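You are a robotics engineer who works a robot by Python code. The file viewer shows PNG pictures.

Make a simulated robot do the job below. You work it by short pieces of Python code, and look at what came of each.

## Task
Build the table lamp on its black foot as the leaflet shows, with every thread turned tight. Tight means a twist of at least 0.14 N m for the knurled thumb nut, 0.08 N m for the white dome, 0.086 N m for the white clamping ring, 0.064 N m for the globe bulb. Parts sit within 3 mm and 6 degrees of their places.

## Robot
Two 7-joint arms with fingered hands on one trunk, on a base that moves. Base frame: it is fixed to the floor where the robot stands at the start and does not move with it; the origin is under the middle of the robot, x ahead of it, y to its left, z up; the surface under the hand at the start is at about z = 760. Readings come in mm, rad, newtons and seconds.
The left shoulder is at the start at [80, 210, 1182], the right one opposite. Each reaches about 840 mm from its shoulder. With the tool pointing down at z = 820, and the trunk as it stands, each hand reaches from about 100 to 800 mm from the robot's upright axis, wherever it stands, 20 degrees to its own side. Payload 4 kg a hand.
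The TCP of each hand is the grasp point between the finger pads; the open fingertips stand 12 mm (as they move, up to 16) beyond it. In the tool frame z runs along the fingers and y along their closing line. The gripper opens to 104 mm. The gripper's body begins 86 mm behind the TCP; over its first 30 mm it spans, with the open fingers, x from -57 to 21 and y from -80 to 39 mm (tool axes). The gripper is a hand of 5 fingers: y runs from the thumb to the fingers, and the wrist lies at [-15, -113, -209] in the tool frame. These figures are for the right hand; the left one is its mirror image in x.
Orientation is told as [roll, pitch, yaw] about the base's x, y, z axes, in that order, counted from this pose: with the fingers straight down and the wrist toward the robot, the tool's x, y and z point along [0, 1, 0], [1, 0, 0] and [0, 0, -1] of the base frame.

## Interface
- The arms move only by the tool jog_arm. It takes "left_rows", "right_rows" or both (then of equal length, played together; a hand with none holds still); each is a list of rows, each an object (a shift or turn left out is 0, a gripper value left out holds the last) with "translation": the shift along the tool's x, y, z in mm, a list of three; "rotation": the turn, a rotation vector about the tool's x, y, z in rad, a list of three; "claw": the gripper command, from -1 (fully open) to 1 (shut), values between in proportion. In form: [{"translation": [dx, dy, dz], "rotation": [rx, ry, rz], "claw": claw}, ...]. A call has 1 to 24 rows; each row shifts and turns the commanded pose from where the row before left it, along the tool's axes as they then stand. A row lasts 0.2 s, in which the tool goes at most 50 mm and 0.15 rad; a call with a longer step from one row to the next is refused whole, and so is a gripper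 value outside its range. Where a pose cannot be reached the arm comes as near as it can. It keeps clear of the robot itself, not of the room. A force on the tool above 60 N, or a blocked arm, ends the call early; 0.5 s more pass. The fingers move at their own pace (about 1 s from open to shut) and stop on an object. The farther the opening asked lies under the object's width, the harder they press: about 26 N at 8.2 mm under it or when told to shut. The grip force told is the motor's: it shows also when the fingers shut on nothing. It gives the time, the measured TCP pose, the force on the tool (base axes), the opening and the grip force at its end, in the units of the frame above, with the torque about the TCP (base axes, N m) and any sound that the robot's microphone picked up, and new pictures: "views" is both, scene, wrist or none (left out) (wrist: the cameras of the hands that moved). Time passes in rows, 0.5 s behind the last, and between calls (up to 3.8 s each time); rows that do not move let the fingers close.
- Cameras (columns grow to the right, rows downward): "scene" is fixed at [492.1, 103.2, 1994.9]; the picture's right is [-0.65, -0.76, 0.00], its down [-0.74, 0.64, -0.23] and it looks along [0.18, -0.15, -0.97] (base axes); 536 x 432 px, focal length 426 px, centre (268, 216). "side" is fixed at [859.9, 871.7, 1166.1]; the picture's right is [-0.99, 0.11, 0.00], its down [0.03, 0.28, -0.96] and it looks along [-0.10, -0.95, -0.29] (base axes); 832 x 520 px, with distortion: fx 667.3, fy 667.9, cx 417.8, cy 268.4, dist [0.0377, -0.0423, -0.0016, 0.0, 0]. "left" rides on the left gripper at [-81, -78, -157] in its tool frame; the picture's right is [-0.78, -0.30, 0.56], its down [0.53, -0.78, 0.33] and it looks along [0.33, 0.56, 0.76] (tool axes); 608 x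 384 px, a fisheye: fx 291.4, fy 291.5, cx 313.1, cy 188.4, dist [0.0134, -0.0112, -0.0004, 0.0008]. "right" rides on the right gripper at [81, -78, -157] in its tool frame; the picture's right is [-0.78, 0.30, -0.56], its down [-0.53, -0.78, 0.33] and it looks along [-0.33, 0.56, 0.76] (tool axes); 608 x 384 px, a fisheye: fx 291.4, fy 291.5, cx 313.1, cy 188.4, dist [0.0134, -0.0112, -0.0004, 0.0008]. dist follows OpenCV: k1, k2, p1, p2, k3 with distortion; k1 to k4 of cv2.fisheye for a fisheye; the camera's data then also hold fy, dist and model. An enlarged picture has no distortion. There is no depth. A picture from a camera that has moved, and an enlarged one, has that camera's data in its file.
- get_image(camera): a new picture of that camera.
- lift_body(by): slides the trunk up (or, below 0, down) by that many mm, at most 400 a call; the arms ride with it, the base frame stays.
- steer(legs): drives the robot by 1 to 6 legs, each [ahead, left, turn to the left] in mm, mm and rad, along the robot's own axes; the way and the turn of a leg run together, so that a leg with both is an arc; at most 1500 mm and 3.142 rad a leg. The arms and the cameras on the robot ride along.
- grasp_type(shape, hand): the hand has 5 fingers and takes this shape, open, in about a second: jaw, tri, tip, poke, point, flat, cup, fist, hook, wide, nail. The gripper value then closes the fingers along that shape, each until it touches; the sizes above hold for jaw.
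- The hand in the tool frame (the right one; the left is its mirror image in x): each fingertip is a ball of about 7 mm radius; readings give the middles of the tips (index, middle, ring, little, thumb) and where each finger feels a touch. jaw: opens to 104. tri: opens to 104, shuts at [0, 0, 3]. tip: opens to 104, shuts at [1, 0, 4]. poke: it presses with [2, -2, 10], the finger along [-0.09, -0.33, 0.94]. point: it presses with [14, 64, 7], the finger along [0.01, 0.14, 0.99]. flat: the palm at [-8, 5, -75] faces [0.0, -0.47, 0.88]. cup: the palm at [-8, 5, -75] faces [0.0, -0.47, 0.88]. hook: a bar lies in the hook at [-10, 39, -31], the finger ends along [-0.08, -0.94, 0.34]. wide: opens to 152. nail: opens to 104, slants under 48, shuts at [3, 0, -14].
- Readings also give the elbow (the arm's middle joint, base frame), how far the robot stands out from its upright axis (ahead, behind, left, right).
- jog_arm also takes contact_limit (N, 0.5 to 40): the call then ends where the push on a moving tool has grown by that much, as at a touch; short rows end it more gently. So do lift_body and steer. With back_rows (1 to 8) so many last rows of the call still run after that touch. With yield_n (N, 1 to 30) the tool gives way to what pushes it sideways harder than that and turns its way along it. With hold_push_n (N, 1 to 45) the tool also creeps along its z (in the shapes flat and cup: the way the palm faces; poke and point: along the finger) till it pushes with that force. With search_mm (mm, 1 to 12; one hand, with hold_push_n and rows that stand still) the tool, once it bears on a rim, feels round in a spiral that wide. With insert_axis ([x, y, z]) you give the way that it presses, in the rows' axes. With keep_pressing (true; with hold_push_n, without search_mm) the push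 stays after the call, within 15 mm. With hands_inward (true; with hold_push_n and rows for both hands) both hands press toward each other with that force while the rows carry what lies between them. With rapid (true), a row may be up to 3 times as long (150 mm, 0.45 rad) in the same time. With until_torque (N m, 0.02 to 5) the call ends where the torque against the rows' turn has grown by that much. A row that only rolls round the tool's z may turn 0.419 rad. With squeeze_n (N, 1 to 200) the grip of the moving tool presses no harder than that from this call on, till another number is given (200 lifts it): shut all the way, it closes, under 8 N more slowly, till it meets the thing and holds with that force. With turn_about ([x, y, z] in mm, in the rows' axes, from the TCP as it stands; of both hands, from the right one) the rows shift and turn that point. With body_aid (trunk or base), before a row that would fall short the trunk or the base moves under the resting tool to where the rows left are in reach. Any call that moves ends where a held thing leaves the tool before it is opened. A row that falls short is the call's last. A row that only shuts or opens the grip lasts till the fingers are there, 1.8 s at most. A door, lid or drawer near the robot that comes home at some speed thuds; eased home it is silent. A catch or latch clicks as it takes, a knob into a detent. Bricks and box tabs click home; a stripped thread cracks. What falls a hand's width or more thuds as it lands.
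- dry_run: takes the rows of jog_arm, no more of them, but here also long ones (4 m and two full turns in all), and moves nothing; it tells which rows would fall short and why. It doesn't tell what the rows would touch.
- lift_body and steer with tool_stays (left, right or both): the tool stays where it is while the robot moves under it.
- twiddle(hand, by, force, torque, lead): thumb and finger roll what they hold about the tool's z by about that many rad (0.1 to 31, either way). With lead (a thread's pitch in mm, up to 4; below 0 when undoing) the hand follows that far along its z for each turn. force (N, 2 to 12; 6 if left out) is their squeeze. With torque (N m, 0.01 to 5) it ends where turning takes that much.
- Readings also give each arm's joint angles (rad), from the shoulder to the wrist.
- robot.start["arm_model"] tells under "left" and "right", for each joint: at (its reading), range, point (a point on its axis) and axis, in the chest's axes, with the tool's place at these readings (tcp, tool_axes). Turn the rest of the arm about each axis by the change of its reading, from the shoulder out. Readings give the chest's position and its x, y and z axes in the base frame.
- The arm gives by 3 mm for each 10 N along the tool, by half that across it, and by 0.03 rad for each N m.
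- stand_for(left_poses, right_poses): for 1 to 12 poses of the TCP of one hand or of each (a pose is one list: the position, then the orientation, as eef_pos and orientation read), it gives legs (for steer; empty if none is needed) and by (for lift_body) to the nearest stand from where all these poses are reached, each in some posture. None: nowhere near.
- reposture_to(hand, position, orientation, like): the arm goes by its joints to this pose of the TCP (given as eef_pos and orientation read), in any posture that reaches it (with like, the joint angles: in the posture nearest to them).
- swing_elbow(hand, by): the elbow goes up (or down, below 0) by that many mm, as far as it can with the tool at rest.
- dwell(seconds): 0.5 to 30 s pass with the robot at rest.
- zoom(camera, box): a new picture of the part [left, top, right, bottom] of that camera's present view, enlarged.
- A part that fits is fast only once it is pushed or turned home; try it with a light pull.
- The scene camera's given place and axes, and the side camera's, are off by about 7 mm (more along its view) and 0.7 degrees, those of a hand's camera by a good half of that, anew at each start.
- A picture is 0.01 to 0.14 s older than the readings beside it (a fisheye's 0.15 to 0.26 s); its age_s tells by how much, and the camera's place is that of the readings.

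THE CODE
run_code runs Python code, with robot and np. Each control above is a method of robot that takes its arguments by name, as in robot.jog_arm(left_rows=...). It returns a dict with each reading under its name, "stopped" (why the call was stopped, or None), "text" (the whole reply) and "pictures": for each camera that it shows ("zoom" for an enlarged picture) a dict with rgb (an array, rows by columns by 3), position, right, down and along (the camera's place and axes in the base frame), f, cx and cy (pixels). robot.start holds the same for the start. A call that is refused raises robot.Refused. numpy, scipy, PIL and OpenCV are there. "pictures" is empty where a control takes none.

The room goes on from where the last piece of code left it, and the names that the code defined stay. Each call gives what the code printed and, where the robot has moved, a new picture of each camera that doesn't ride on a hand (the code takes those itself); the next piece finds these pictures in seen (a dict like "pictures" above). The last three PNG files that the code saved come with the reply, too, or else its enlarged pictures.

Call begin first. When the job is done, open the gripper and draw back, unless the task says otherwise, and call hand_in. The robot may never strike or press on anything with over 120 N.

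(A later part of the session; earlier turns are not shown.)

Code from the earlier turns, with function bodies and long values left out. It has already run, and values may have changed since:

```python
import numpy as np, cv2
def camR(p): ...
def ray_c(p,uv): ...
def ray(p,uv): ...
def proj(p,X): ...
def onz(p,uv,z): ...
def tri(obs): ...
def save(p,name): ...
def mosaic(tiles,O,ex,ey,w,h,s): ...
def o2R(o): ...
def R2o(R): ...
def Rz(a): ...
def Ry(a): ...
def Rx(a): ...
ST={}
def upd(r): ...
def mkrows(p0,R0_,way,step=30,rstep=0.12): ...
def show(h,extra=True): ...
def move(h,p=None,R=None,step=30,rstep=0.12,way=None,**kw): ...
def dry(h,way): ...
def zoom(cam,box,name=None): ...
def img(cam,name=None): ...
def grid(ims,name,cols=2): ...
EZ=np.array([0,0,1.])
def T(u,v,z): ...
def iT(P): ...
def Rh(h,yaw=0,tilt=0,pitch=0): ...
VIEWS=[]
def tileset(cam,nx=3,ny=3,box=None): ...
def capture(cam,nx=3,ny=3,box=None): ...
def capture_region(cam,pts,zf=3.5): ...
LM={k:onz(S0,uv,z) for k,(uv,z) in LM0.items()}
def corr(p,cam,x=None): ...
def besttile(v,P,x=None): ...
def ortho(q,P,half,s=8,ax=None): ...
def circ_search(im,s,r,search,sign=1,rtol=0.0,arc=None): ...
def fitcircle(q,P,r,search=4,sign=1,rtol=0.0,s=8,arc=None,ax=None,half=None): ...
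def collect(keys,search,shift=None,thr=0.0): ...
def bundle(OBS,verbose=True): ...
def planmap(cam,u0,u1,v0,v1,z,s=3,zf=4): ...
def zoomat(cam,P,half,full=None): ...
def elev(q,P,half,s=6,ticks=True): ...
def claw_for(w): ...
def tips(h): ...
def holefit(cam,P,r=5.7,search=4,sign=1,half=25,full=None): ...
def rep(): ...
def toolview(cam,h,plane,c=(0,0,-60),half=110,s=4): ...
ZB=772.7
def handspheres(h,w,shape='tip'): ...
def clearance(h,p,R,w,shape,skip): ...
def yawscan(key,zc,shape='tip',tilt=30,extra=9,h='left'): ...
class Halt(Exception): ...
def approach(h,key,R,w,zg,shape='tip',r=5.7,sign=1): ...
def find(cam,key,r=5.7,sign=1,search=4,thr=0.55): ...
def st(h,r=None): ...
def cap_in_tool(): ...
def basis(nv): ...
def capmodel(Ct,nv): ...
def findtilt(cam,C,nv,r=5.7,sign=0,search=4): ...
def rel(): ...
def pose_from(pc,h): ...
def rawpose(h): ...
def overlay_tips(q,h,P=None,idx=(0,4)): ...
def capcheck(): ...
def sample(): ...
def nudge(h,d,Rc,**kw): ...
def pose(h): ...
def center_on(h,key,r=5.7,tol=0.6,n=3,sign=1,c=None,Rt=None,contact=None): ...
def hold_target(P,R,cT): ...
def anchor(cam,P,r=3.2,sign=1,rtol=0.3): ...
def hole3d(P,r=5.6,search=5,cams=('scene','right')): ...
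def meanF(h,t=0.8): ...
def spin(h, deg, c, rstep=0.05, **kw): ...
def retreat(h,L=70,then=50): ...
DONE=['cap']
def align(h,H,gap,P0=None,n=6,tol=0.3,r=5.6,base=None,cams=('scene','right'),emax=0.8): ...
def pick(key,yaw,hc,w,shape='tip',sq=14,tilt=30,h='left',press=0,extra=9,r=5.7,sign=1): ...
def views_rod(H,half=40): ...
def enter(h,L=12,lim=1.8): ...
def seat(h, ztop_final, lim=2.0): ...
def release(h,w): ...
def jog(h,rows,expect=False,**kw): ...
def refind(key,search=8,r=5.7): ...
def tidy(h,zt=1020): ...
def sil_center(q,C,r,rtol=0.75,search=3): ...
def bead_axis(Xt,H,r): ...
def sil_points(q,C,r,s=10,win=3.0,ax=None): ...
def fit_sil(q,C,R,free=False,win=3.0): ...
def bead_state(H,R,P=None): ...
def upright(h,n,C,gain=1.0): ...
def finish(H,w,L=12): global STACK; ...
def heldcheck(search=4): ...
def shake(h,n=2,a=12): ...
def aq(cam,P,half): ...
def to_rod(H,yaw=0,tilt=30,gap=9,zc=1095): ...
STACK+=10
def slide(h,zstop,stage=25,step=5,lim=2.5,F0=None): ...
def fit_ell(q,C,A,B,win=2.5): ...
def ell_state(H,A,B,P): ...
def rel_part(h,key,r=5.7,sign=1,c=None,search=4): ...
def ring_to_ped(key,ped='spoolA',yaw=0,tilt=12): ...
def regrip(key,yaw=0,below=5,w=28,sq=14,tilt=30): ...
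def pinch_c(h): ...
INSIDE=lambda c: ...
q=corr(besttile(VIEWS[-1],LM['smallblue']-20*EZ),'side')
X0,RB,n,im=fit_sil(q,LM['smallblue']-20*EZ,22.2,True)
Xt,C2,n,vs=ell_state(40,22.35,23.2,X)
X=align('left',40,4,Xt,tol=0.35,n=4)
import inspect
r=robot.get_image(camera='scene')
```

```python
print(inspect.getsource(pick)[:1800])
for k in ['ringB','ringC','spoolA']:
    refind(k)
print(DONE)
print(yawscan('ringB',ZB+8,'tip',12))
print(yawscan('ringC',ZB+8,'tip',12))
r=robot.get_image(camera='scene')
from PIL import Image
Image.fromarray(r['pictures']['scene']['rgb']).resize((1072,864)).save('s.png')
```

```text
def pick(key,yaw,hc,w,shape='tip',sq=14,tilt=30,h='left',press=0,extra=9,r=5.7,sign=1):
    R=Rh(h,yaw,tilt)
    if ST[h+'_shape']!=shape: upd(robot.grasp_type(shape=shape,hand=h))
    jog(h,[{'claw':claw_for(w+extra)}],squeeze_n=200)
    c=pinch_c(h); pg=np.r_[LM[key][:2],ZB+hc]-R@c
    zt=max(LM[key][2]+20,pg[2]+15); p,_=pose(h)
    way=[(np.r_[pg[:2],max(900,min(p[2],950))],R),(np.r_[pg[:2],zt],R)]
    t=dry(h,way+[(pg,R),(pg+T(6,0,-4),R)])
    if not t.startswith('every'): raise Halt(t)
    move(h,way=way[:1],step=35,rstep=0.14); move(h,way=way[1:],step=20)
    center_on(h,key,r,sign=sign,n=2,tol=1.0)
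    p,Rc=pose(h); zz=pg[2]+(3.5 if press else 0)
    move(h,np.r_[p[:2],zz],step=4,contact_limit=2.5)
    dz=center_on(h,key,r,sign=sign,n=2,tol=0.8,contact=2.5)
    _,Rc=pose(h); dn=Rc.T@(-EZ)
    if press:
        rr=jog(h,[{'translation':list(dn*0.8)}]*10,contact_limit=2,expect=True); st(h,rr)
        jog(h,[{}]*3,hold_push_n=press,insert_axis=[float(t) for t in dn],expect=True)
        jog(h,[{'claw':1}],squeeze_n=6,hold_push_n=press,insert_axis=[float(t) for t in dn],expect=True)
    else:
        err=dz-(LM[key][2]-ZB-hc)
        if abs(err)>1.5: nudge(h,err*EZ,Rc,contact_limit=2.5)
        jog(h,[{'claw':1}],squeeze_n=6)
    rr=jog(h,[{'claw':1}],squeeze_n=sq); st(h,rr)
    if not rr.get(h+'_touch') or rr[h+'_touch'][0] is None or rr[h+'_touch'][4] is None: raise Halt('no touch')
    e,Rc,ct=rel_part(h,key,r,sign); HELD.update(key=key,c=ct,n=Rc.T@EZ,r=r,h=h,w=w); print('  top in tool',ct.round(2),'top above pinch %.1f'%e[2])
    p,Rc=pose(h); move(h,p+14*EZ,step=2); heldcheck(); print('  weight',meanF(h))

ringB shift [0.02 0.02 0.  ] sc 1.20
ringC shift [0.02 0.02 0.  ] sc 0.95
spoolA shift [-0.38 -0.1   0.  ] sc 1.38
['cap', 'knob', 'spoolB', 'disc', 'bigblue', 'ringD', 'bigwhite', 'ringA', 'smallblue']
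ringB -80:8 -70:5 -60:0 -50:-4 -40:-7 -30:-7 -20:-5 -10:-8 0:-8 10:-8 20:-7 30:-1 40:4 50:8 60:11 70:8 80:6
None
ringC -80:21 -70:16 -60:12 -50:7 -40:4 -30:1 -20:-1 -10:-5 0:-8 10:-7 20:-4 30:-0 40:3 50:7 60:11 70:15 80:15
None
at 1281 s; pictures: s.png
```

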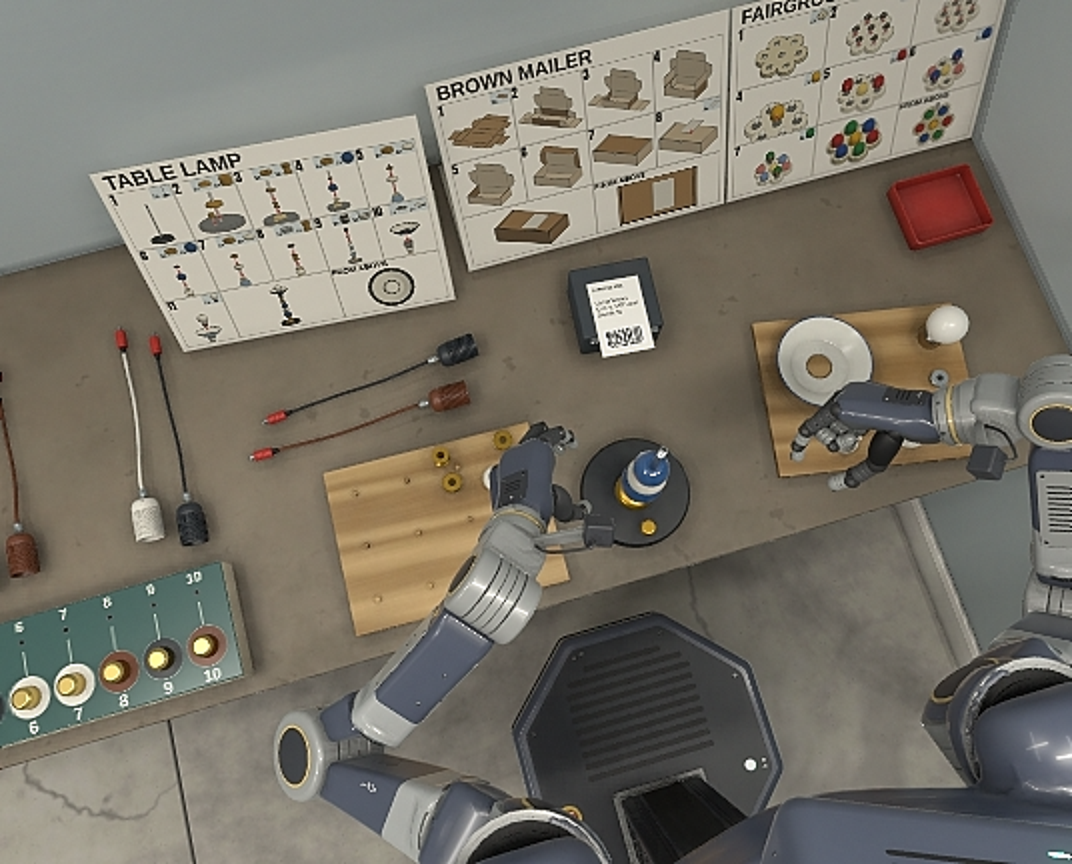

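```python
move('left',T(620,430,950),Rh('left',30,15),step=30); tidy('left',1000)
pick('ringB',58,8,28,press=3.5,tilt=12,sq=10)
print(ST['left_joint angles'], iT(ST['left_elbow']))
```

```text
elbow [252. 556. 998.] [1.196, 0.712, -1.293, 1.957, 0.4, -1.456, 0.976]
  err uv [ 2.34 -0.43] top above pinch -14.5
  err uv [1.3  1.39] top above pinch -15.5
  err uv [-1.47 -0.03] top above pinch -14.4
  err uv [-1.7  -1.12] top above pinch -3.2
  err uv [-0.2  0.1] top above pinch -3.7
STOPPED: stopped in row 8 (left hand): the force on the tool changed by as much
left pos [729.8  64.8 784.2] ori [-0.207 -0.001  0.568] F [0.4, -0.9, 1.0] T [0.02, 0.03, -0.02] open 37.7 gf 0.1
   tips [0.5, 25.9, 3.3] [8.8, -3.2, -46.8] [0.7, -26.5, 3.1] touch [None, None, None, None, [5.9, -29.0, 11.2]] meanF None
left pos [730.   66.1 784.5] ori [-0.205 -0.002  0.568] F [0.2, 0.3, 3.4] T [0.01, 0.01, 0.02] open 21.7 gf 10.1
   tips [-0.7, 16.7, 4.0] [7.6, -2.8, -55.2] [0.0, -19.8, 3.3] touch [[-0.2, 13.5, 6.4], None, None, None, [-0.3, -16.2, 4.1]] meanF [-0.53, 0.53, 3.27]
  top in tool [-0.45 -0.92  2.82] top above pinch 1.0
   held top in tool [-0.09 -1.2   2.75] sc 1.16 open 20.6
  weight [ 0.01 -0.21 -0.33]
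[0.829, 0.494, -1.436, 1.56, -0.171, -1.484, 1.71] [282.67496111 487.37755012 967.3       ]
at 1301 s; pictures: scene, side, 2515_zoom.png, 2522_zoom.png, 2527_zoom.png
```

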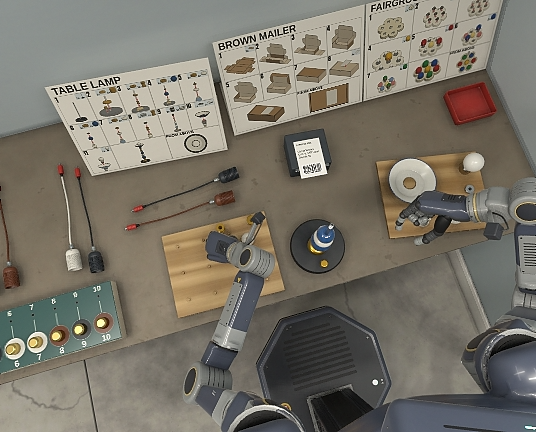

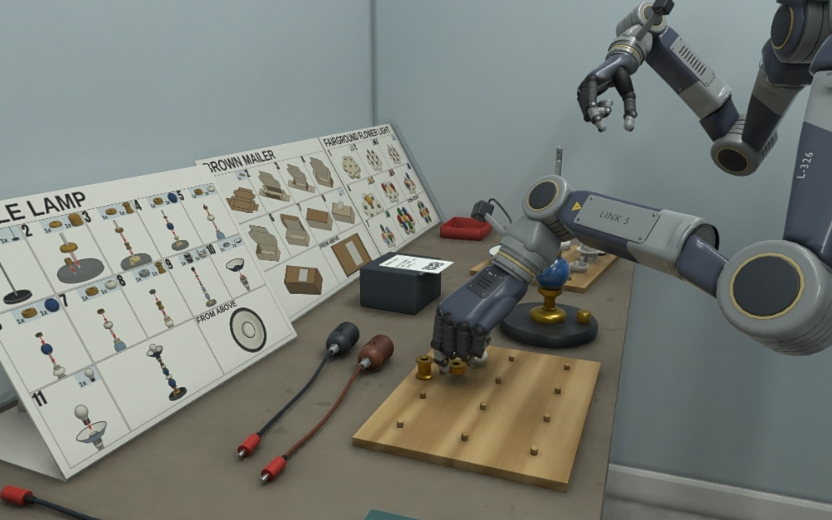

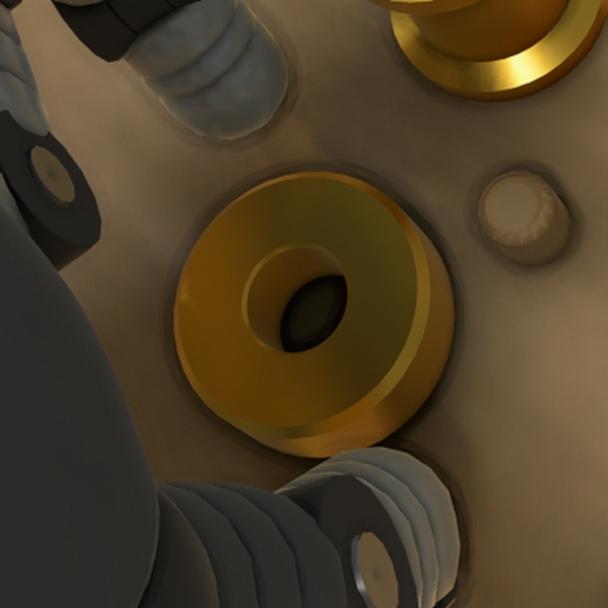

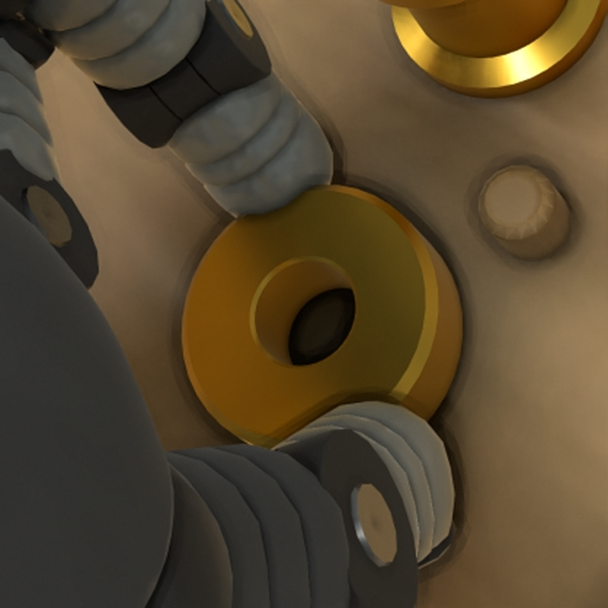

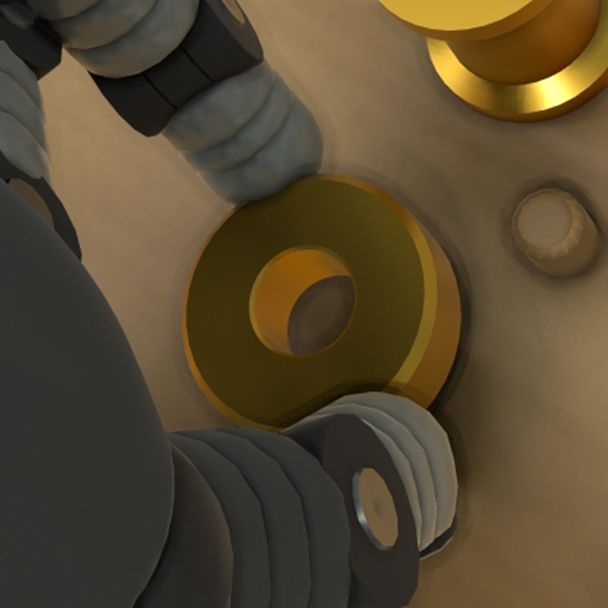

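```python
ring_to_ped('ringB'); regrip('ringB')
```

```text
held top in tool [-0.08 -1.19  2.75] sc 1.17 open 20.6
   held top in tool [ 0.17 -1.44  2.7 ] sc 0.92 open 21.8
  elbow [ 280.  557. 1007.] [1.07, 0.74, -1.466, 1.485, 0.663, -0.906, 0.463]
  over pedestal, off [-2.2 -0.5  6.2]
STOPPED: stopped in row 11 (left hand): the force on the tool changed by as muc
   held top in tool [-0.07 -0.91  2.75] sc 0.99 open 22.7
  on pedestal [2.1 1.3 9.5]
  err uv [-0.44 -0.1 ] top above pinch 6.0
left pos [772.8  55.6 805. ] ori [-0.525 -0.002 -0.446] F [0.5, 0.7, -0.1] T [0.02, 0.02, -0.01] open 21.4 gf 13.6
   tips [-1.0, 16.8, 3.8] [9.1, -2.6, -56.8] [0.6, -19.8, 2.7] touch [[-0.2, 13.4, 4.1], None, None, None, [0.3, -15.5, 3.0]] meanF [0.06, 0.06, 0.09]
  top in tool [-3.07 -2.15 -1.95] top above pinch 6.5
   held top in tool [-3.06 -1.33 -1.96] sc 1.23 open 21.1
left pos [772.2  54.6 818.5] ori [-0.525 -0.002 -0.446] F [0.6, 0.0, -0.7] T [0.01, 0.01, -0.03] open 21.1 gf 14.2
   tips [0.3, 16.7, 3.4] [8.7, -1.6, -58.5] [0.6, -19.8, 2.7] touch [[0.1, 13.2, 4.0], None, None, None, [0.2, -15.8, 3.0]] meanF None
at 1319 s; pictures: scene, side, 2551_zoom.png, 2556_zoom.png, 2561_zoom.png
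```

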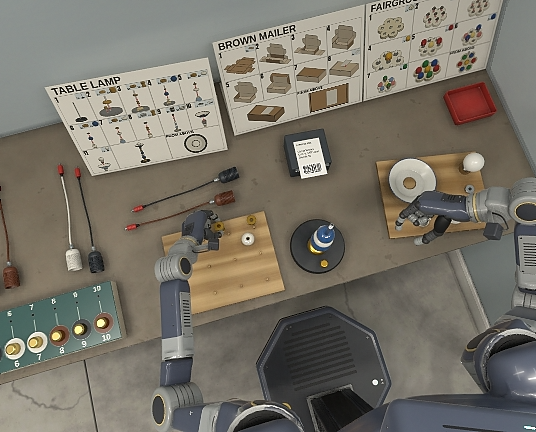

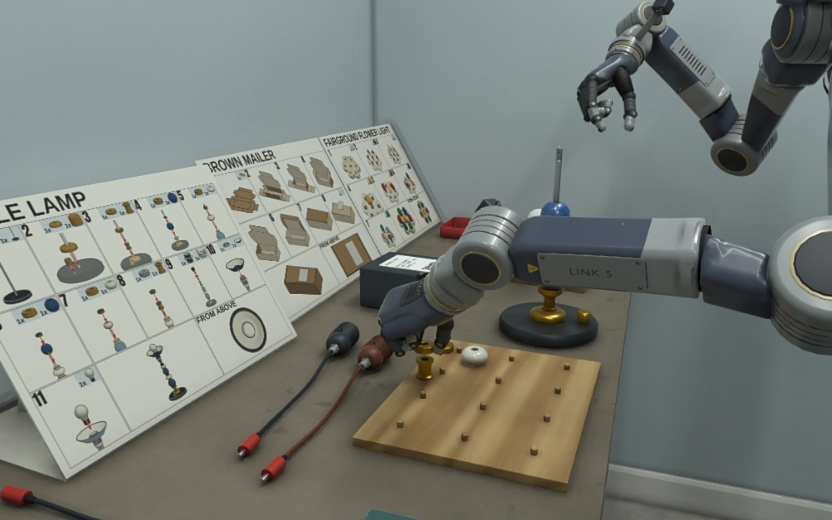

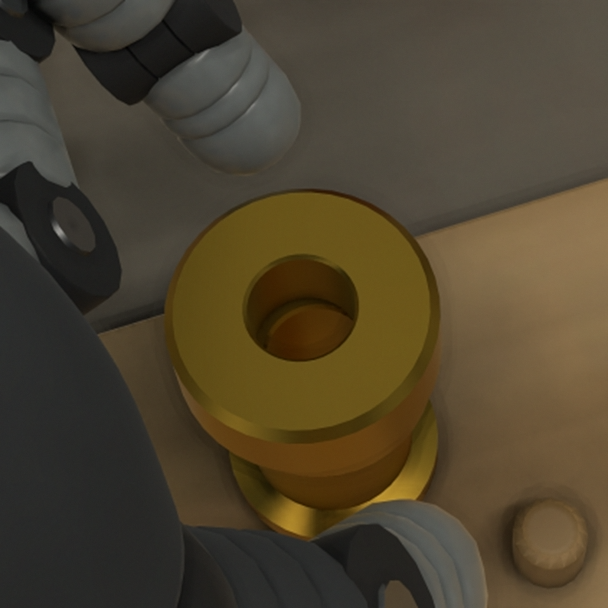

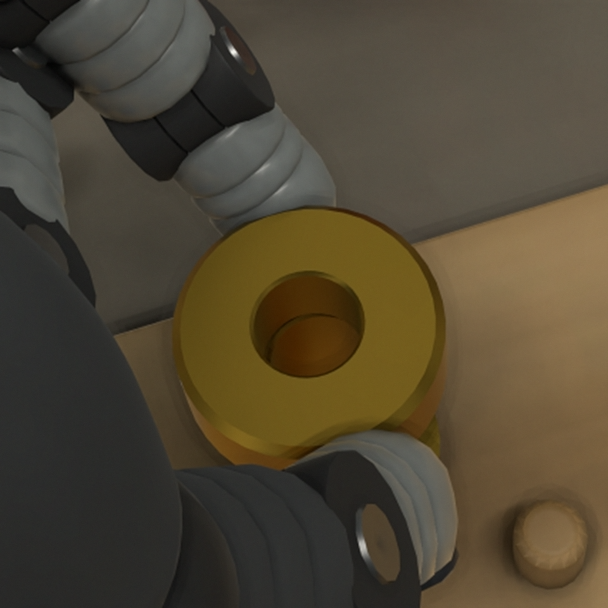

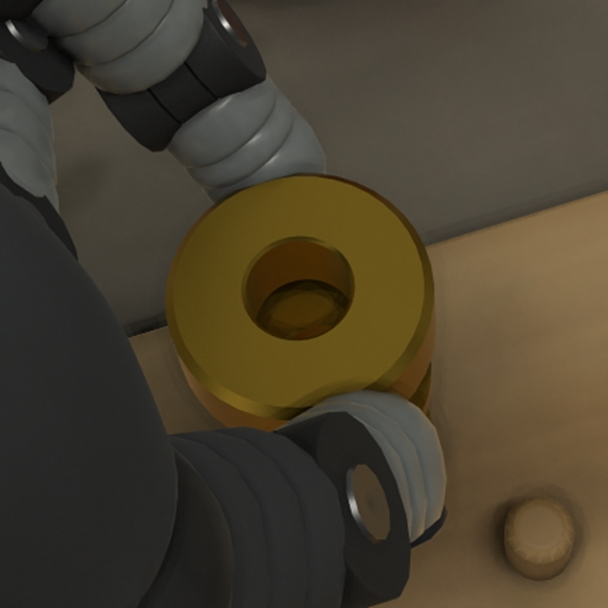

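```python
X=to_rod(10); X=align('left',10,3,X,tol=0.4)
```

```text
elbow [ 265.  572. 1013.] [1.168, 0.77, -1.405, 1.436, 1.133, -0.855, 0.227]
  elbow [214. 561. 998.] [1.408, 0.688, -1.372, 1.82, 1.04, -1.143, 0.328]
   held top in tool [-3.11 -1.04 -1.93] sc 1.15 open 21.1
scene anchor [0.06 0.14 0.  ] r 3.25 sc 1.29
right anchor [0.8 1.  0. ] r 3.15 sc 1.34
  elbow [ 437.  499. 1092.] [0.424, 1.114, -1.203, 2.087, 0.695, -1.538, 1.522]
[ 1.45  0.09 16.67] [1.19, 1.23] 0.21
  off [1.48 0.08 3.66] [1.18, 1.17] 0.25
  off [0.38 0.1  2.32] [1.25, 1.17] 0.24
  off [-0.14  0.86 -1.95] [1.23, 1.26] 0.01
  off [ 0.11 -0.31 -0.34] [1.26, 1.2] 0.18
at 1331 s; pictures: scene, side, 2599_zoom.png, 2602_zoom.png, 2604_zoom.png
```

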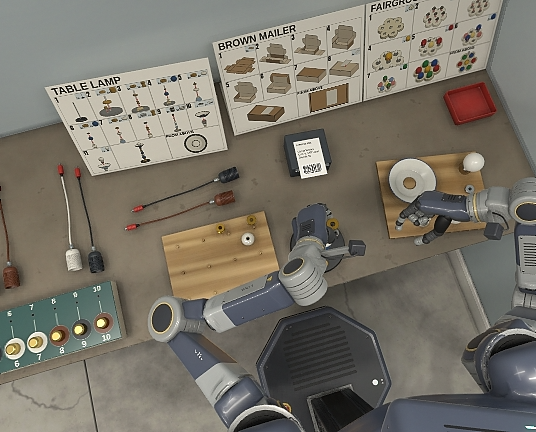

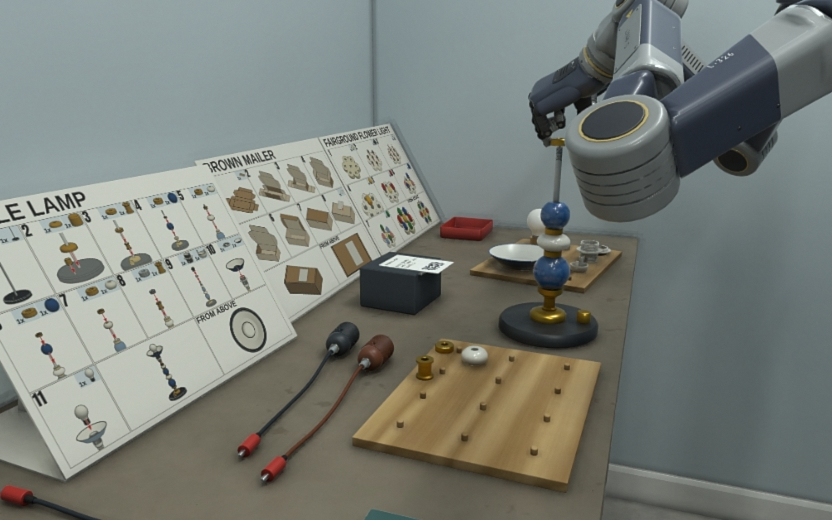

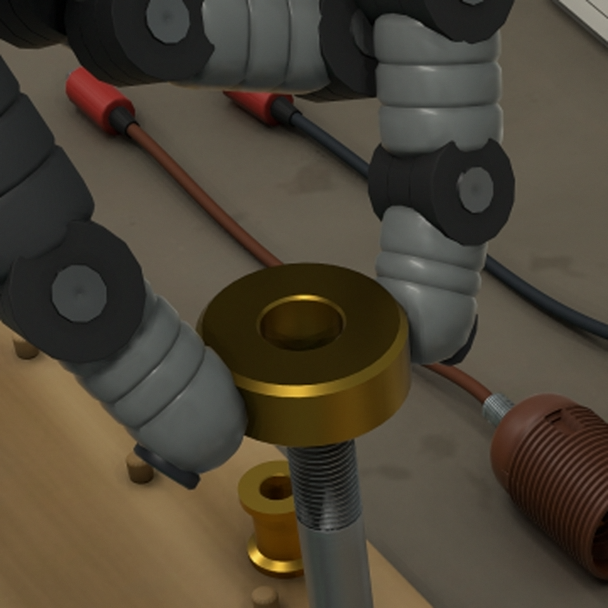

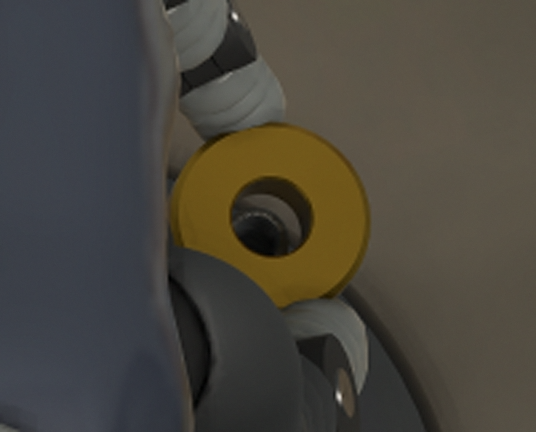

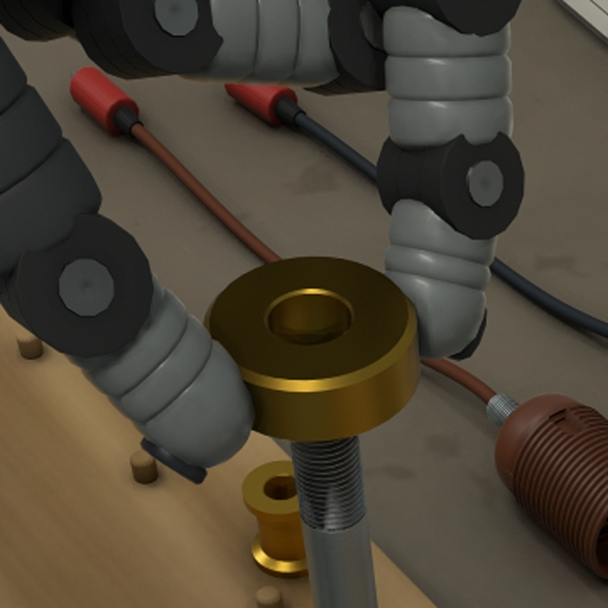

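```python
finish(10,42); print(STACK)
```

```text
entered? True [ 0.14  0.3  -0.36]
  z 1043 F uvz [-0.12  0.28  0.13] gf 13.7 open 21.2
  z 1032 F uvz [ 0.07 -0.09 -0.1 ] gf 14.5 open 21.2
  z 992 F uvz [ 0.08 -0.47  0.15] gf 14.0 open 21.2
  z 989 F uvz [-0.55  0.79  0.31] gf 14.0 open 21.3
STOPPED: stopped in row 9 (left hand): the force on the tool changed by as much
  top at 984.5, expected 983.3 [-0.06  0.36 -0.17]
  elbow [ 356.  530. 1022.] [0.721, 0.855, -0.988, 2.208, 0.801, -1.635, 1.096]
scene anchor [0.06 0.14 0.  ] r 3.25 sc 1.29
983.3
at 1353 s; pictures: scene, side, z1.png
```

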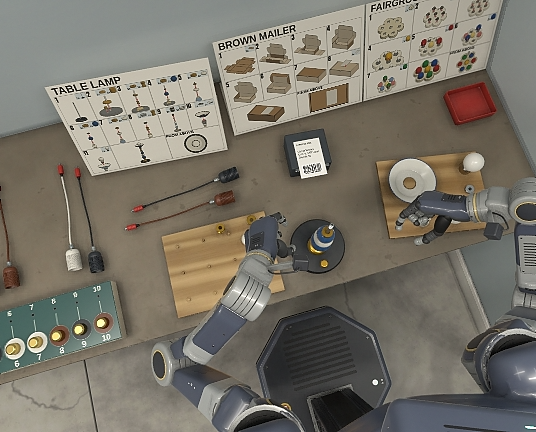

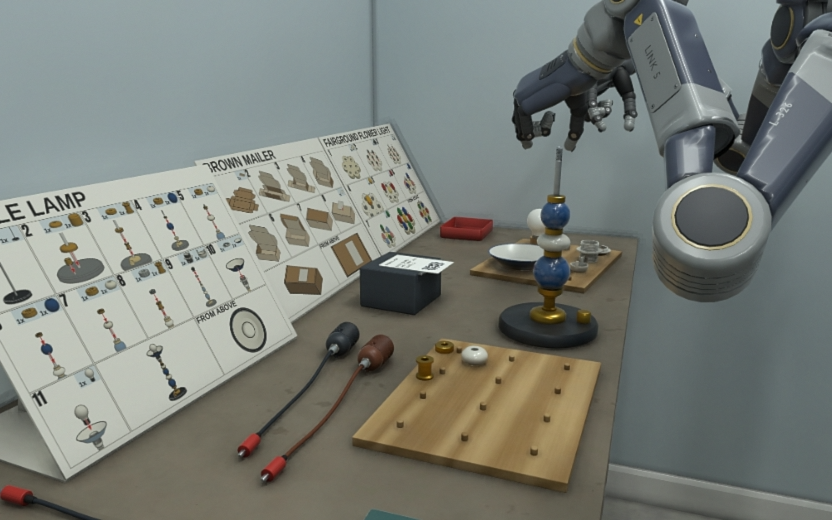

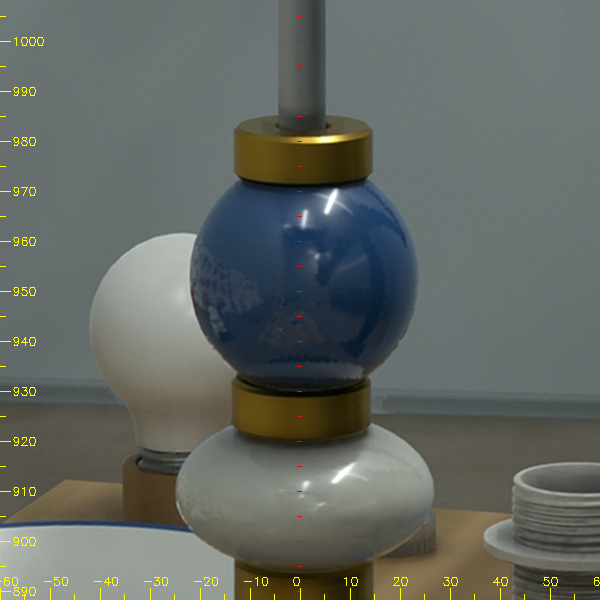

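```python
move('left',T(620,430,950),Rh('left',15,25),step=30); tidy('left',1000)
refind('smallwhite'); yawscan('smallwhite',ZB+10,'tip',30); yawscan('smallwhite',ZB+10,'tip',20)
```

```text
elbow [230. 522. 970.] [1.274, 0.553, -1.08, 1.873, 0.717, -1.326, 0.464]
smallwhite shift [ 0. -0.  0.] sc 1.35
smallwhite -80:11 -70:6 -60:2 -50:-2 -40:-2 -30:-0 -20:2 -10:8 0:11 10:14 20:11 30:9 40:9 50:11 60:14 70:17 80:19
smallwhite -80:13 -70:7 -60:2 -50:-1 -40:-2 -30:0 -20:4 -10:7 0:11 10:14 20:10 30:9 40:10 50:13 60:14 70:17 80:21
at 1355 s; pictures: scene, side, 2651_zoom.png
```

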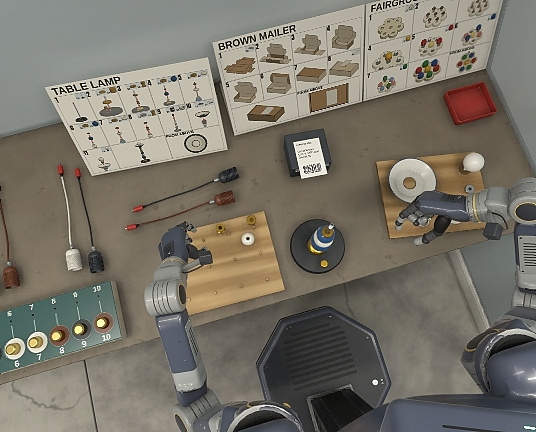

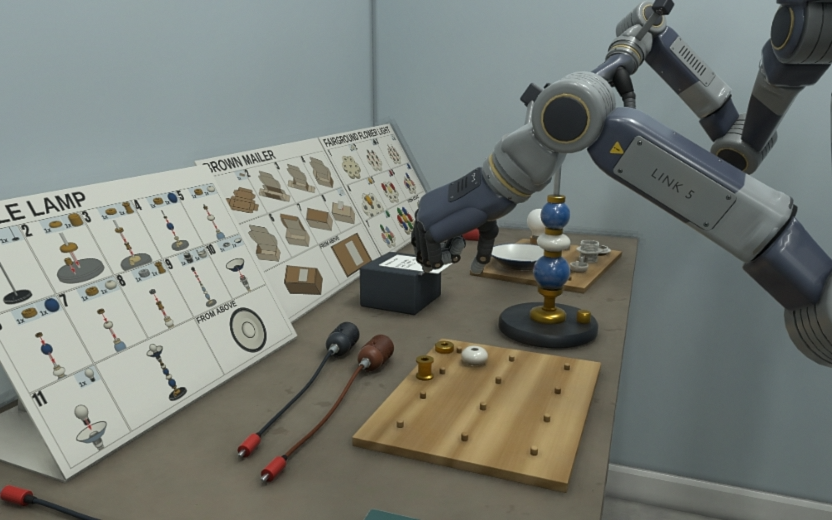

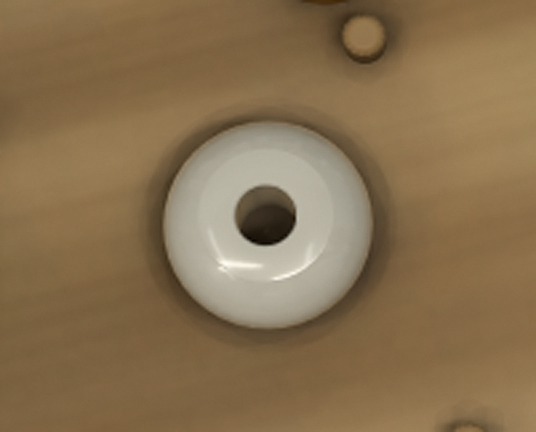

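```python
pick('smallwhite',10,9.7,38,sq=14)
```

```text
err uv [-1.82 -0.15] top above pinch -14.8
  err uv [ 0.24 -0.86] top above pinch -15.1
  err uv [-0.71  0.25] top above pinch 10.1
left pos [693.7  14.1 785.9] ori [-0.526 -0.002 -0.268] F [-0.5, -0.9, 0.5] T [0.0, -0.01, 0.0] open 33.3 gf 14.2
   tips [0.3, 23.3, 4.6] [9.7, -3.6, -57.2] [0.0, -24.3, 3.2] touch [[1.3, 19.5, 4.6], None, None, None, [0.8, -18.2, 4.0]] meanF [0.04, 0.05, 0.23]
  top in tool [-4.2  -0.19 -5.25] top above pinch 9.9
   held top in tool [-4.15 -0.55 -5.28] sc 1.06 open 33.1
  weight [ 0.02  0.06 -0.39]
at 1366 s; pictures: scene, side, 2670_zoom.png, 2675_zoom.png, 2680_zoom.png
```

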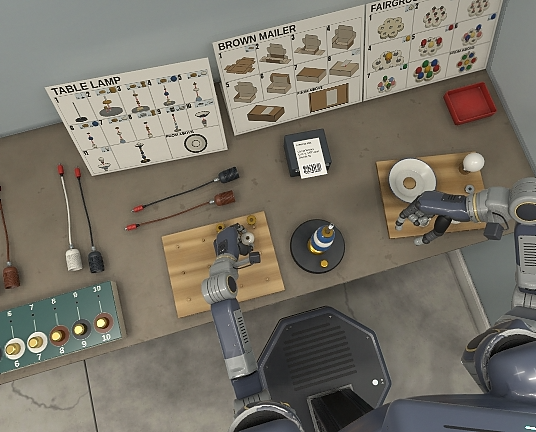

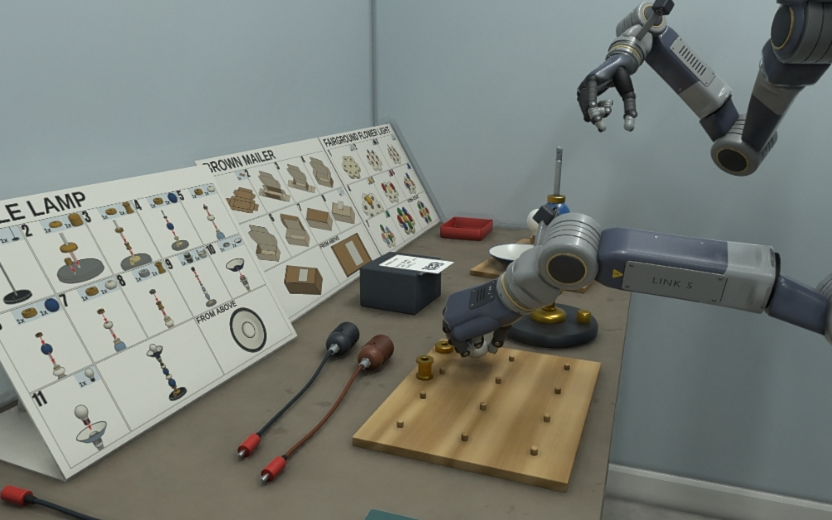

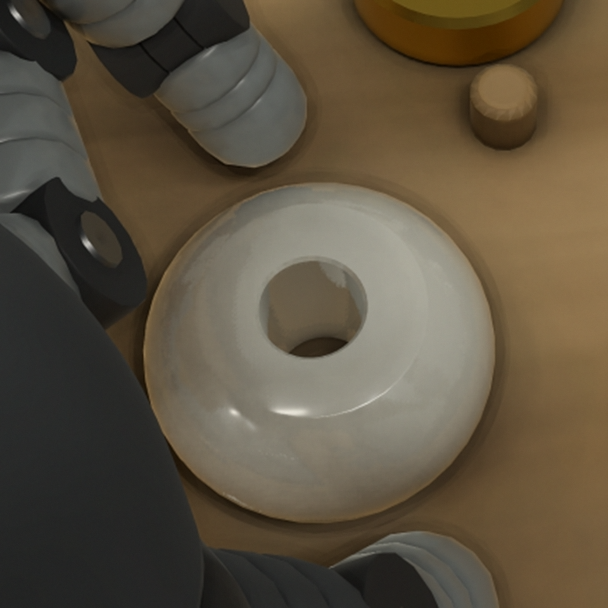

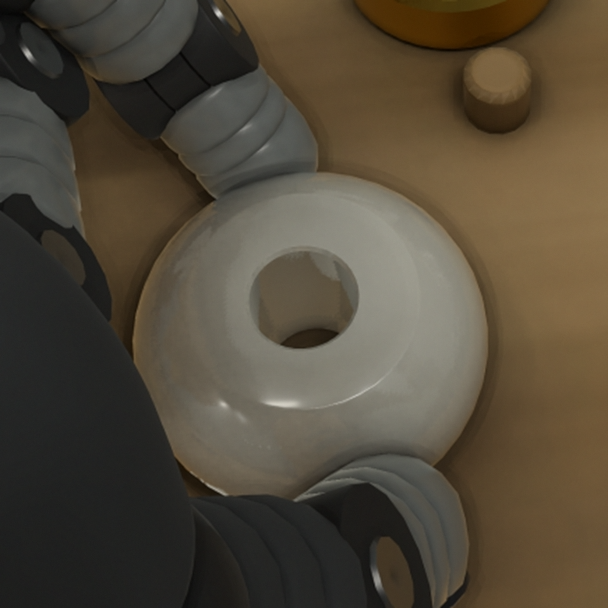

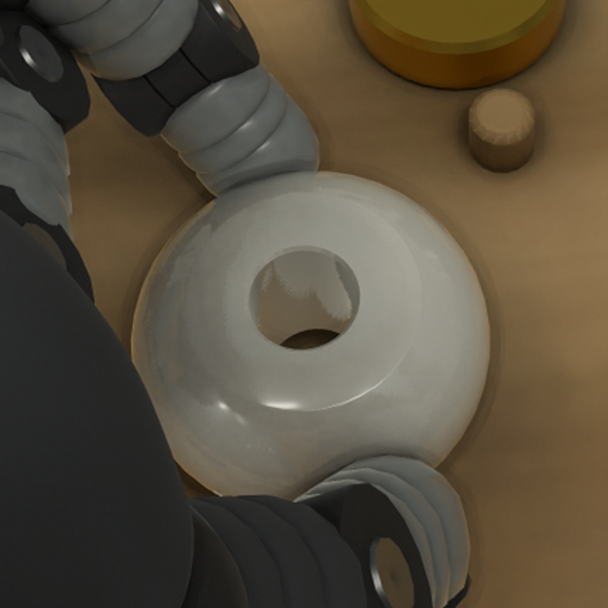

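```python
X=to_rod(20); X=align('left',20,3,X,tol=0.4)
```

```text
elbow [202. 436. 936.] [1.279, 0.23, -1.318, 1.782, 0.494, -1.063, 0.412]
  elbow [222. 497. 959.] [1.253, 0.466, -1.197, 1.874, 0.826, -1.274, 0.316]
   held top in tool [-4.1  -0.77 -5.31] sc 1.06 open 32.8
scene anchor [0.06 0.14 0.  ] r 3.25 sc 1.29
right anchor [ 0.86 -0.06  0.  ] r 3.15 sc 1.31
  elbow [ 428.  478. 1065.] [0.361, 1.018, -1.082, 2.084, 0.651, -1.621, 1.431]
[ 1.16  0.19 25.73] [1.27, 1.42] 0.27
  off [1.12 0.22 2.72] [1.29, 1.41] 0.23
  off [0.9  0.22 1.98] [1.36, 1.41] 0.27
  off [ 0.36 -0.06  0.33] [1.42, 1.4] 0.41
at 1375 s; pictures: scene, side, 2713_zoom.png, 2716_zoom.png, 2718_zoom.png
```

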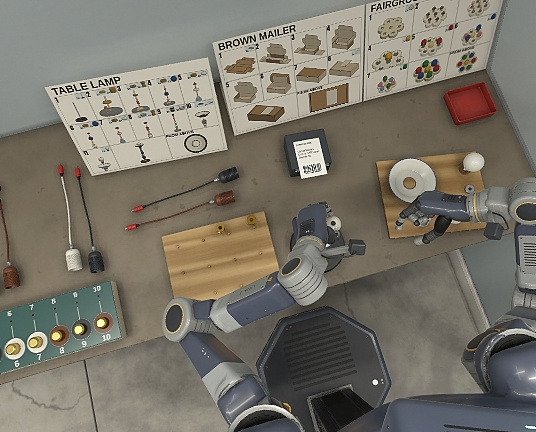

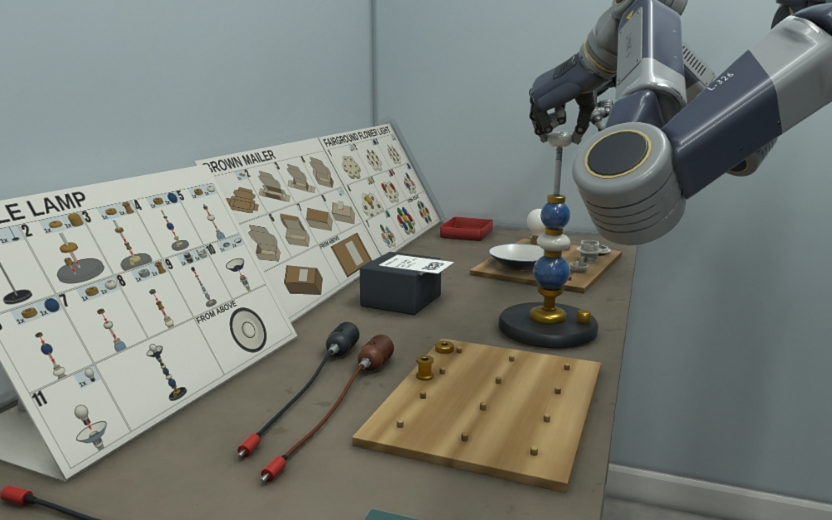

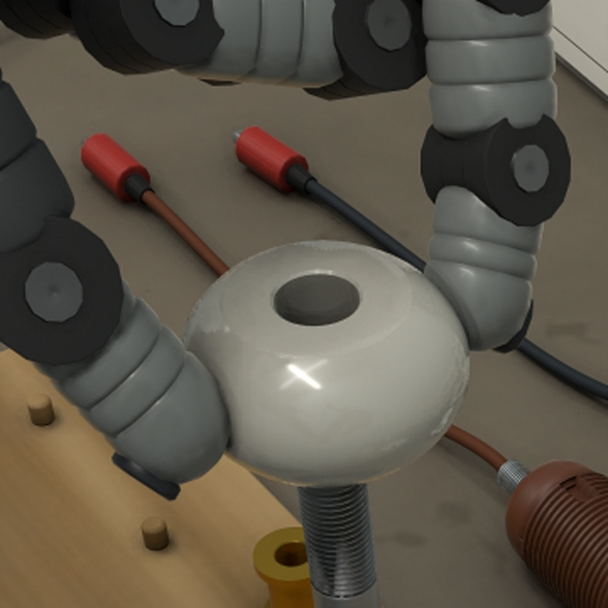

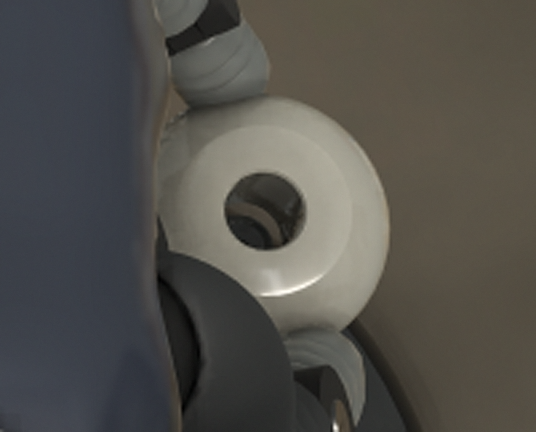

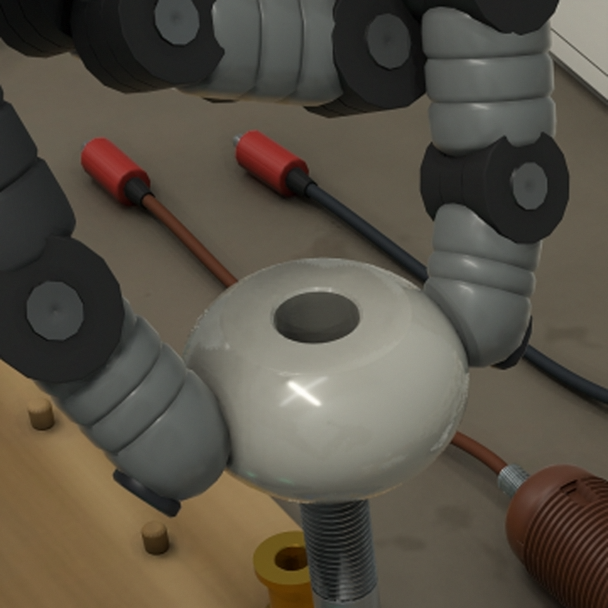

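```python
finish(20,50); print(STACK)
```

```text
entered? True [-0.36  0.56  0.19]
  z 1049 F uvz [-0.73  0.62  0.19] gf 14.7 open 31.8
  z 1037 F uvz [ 0.02 -0.06 -0.21] gf 14.2 open 31.8
  z 1004 F uvz [ 0.17 -0.21 -0.55] gf 14.0 open 31.8
STOPPED: stopped in row 9 (left hand): the force on the tool changed by as much
  top at 1004.7, expected 1003.3 [ 0.09 -0.22  1.18]
  elbow [ 373.  519. 1029.] [0.656, 0.88, -0.88, 2.194, 0.84, -1.703, 1.091]
scene anchor [0.06 0.14 0.  ] r 3.25 sc 1.28
1003.3
at 1395 s; pictures: scene, side, z1.png
```

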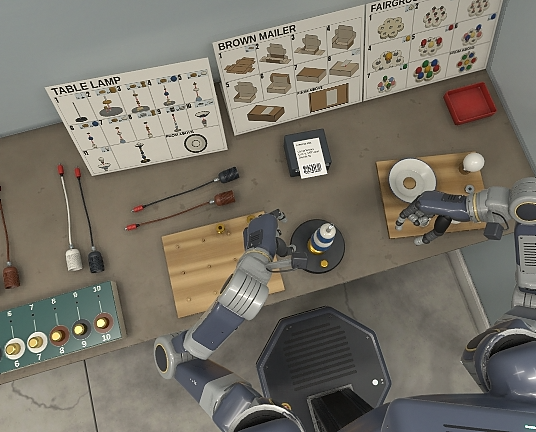

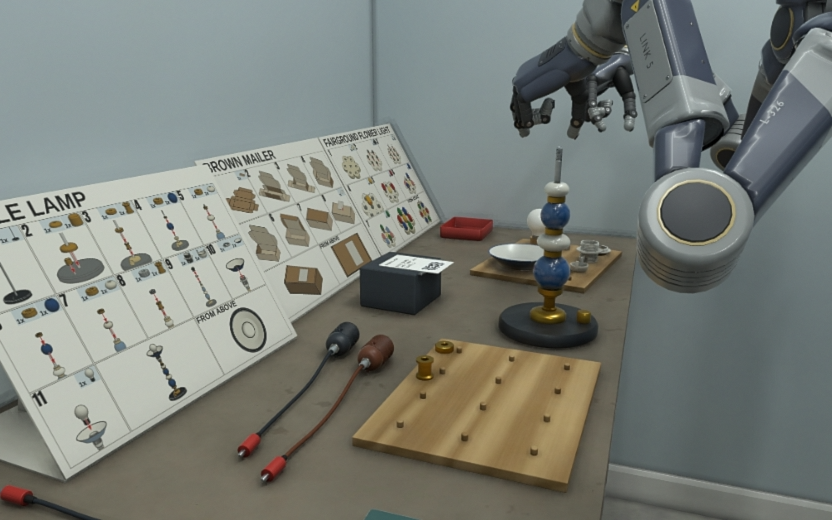

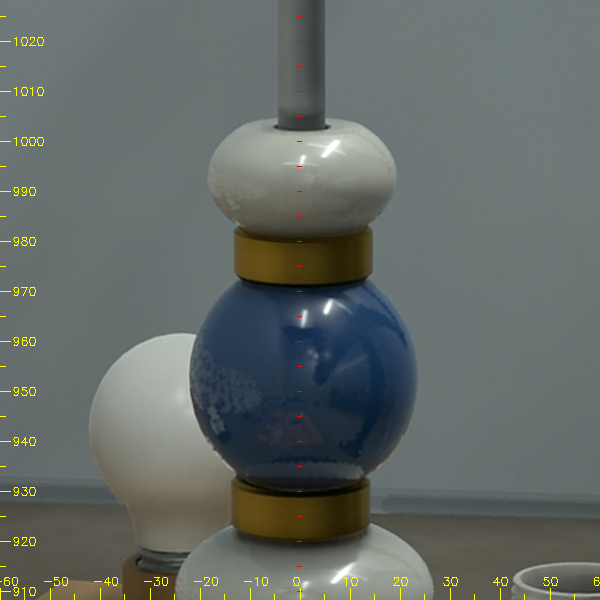

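```python
move('left',T(620,430,950),Rh('left',30,15),step=30); tidy('left',1000)
refind('ringC'); refind('spoolA'); yawscan('ringC',ZB+8,'tip',12)
```

```text
elbow [258. 521. 974.] [1.1, 0.583, -1.124, 1.957, 0.3, -1.51, 0.852]
ringC shift [0.02 0.02 0.  ] sc 0.97
spoolA shift [-0.46  0.18  0.  ] sc 1.35
ringC -80:21 -70:18 -60:14 -50:11 -40:7 -30:3 -20:-1 -10:-5 0:-8 10:-7 20:-4 30:-0 40:3 50:7 60:11 70:15 80:18
at 1398 s; pictures: scene, side, 2760_zoom.png, 2762_zoom.png
```

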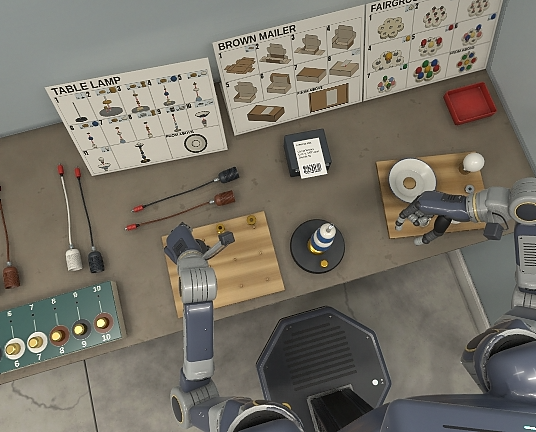

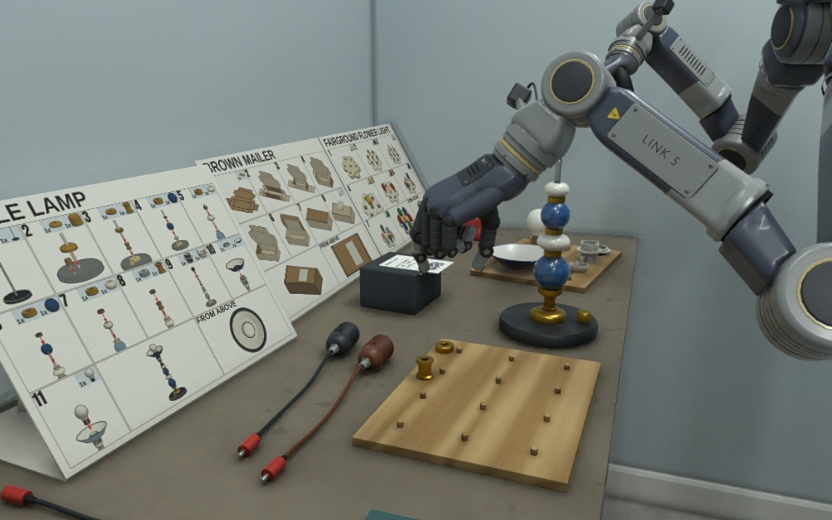

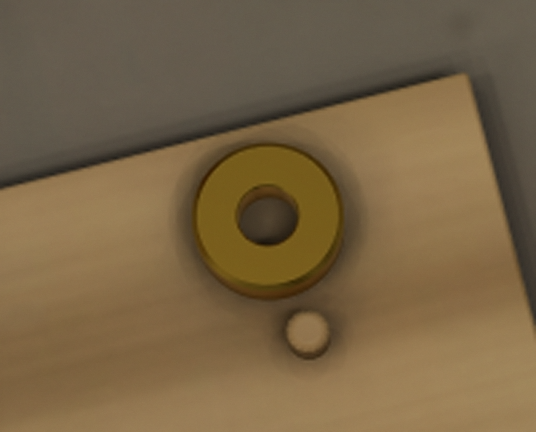

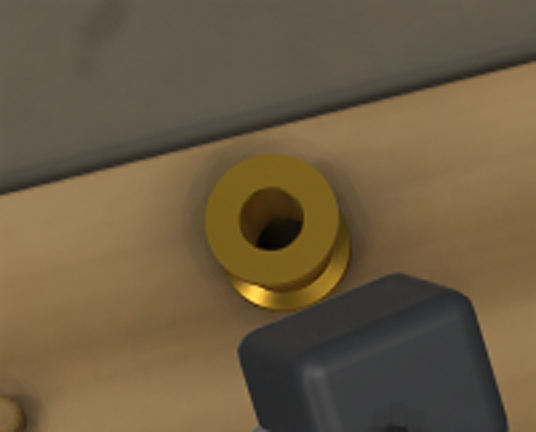

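```python
move('left',T(650,380,940),Rh('left',-20,12),step=30); tidy('left',1010)
pick('ringC',-58,8,28,press=3.5,tilt=12,sq=10)
print(ST['left_joint angles'], iT(ST['left_elbow']))
```

```text
elbow [ 300.  561. 1017.] [1.0, 0.815, -1.093, 1.625, 0.993, -1.311, 0.002]
  err uv [ 0.26 -0.26] top above pinch -15.9
  err uv [-1.57 -0.13] top above pinch -1.6
  err uv [-0.1  -0.76] top above pinch -3.0
STOPPED: stopped in row 6 (left hand): the force on the tool changed by as much
left pos [730.4 -32.3 784.6] ori [-0.207  0.002 -1.461] F [0.3, 0.7, 0.0] T [-0.03, -0.01, 0.0] open 35.8 gf 0.1
   tips [-0.9, 25.9, 3.8] [8.0, -3.9, -47.4] [-0.4, -28.1, 2.7] touch None meanF None
left pos [729.9 -32.1 784.7] ori [-0.211  0.002 -1.461] F [0.2, 0.6, 2.1] T [0.06, 0.0, 0.01] open 18.3 gf 6.6
   tips [-0.8, 16.0, 4.8] [8.4, -3.2, -57.3] [-0.1, -22.7, 3.4] touch [[-1.2, 10.8, 5.0], None, None, None, [0.8, -17.3, 6.7]] meanF [0.39, 0.1, 2.18]
  top in tool [-0.08 -2.37  2.93] top above pinch 0.8
   held top in tool [-0.2  -2.04  2.96] sc 1.07 open 18.5
  weight [0.25 0.01 0.02]
[0.564, 0.826, -1.089, 0.955, 1.342, -1.152, -0.867] [ 372.93905815  499.7841123  1020.1       ]
at 1414 s; pictures: scene, side, 2783_zoom.png, 2790_zoom.png, 2795_zoom.png
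```

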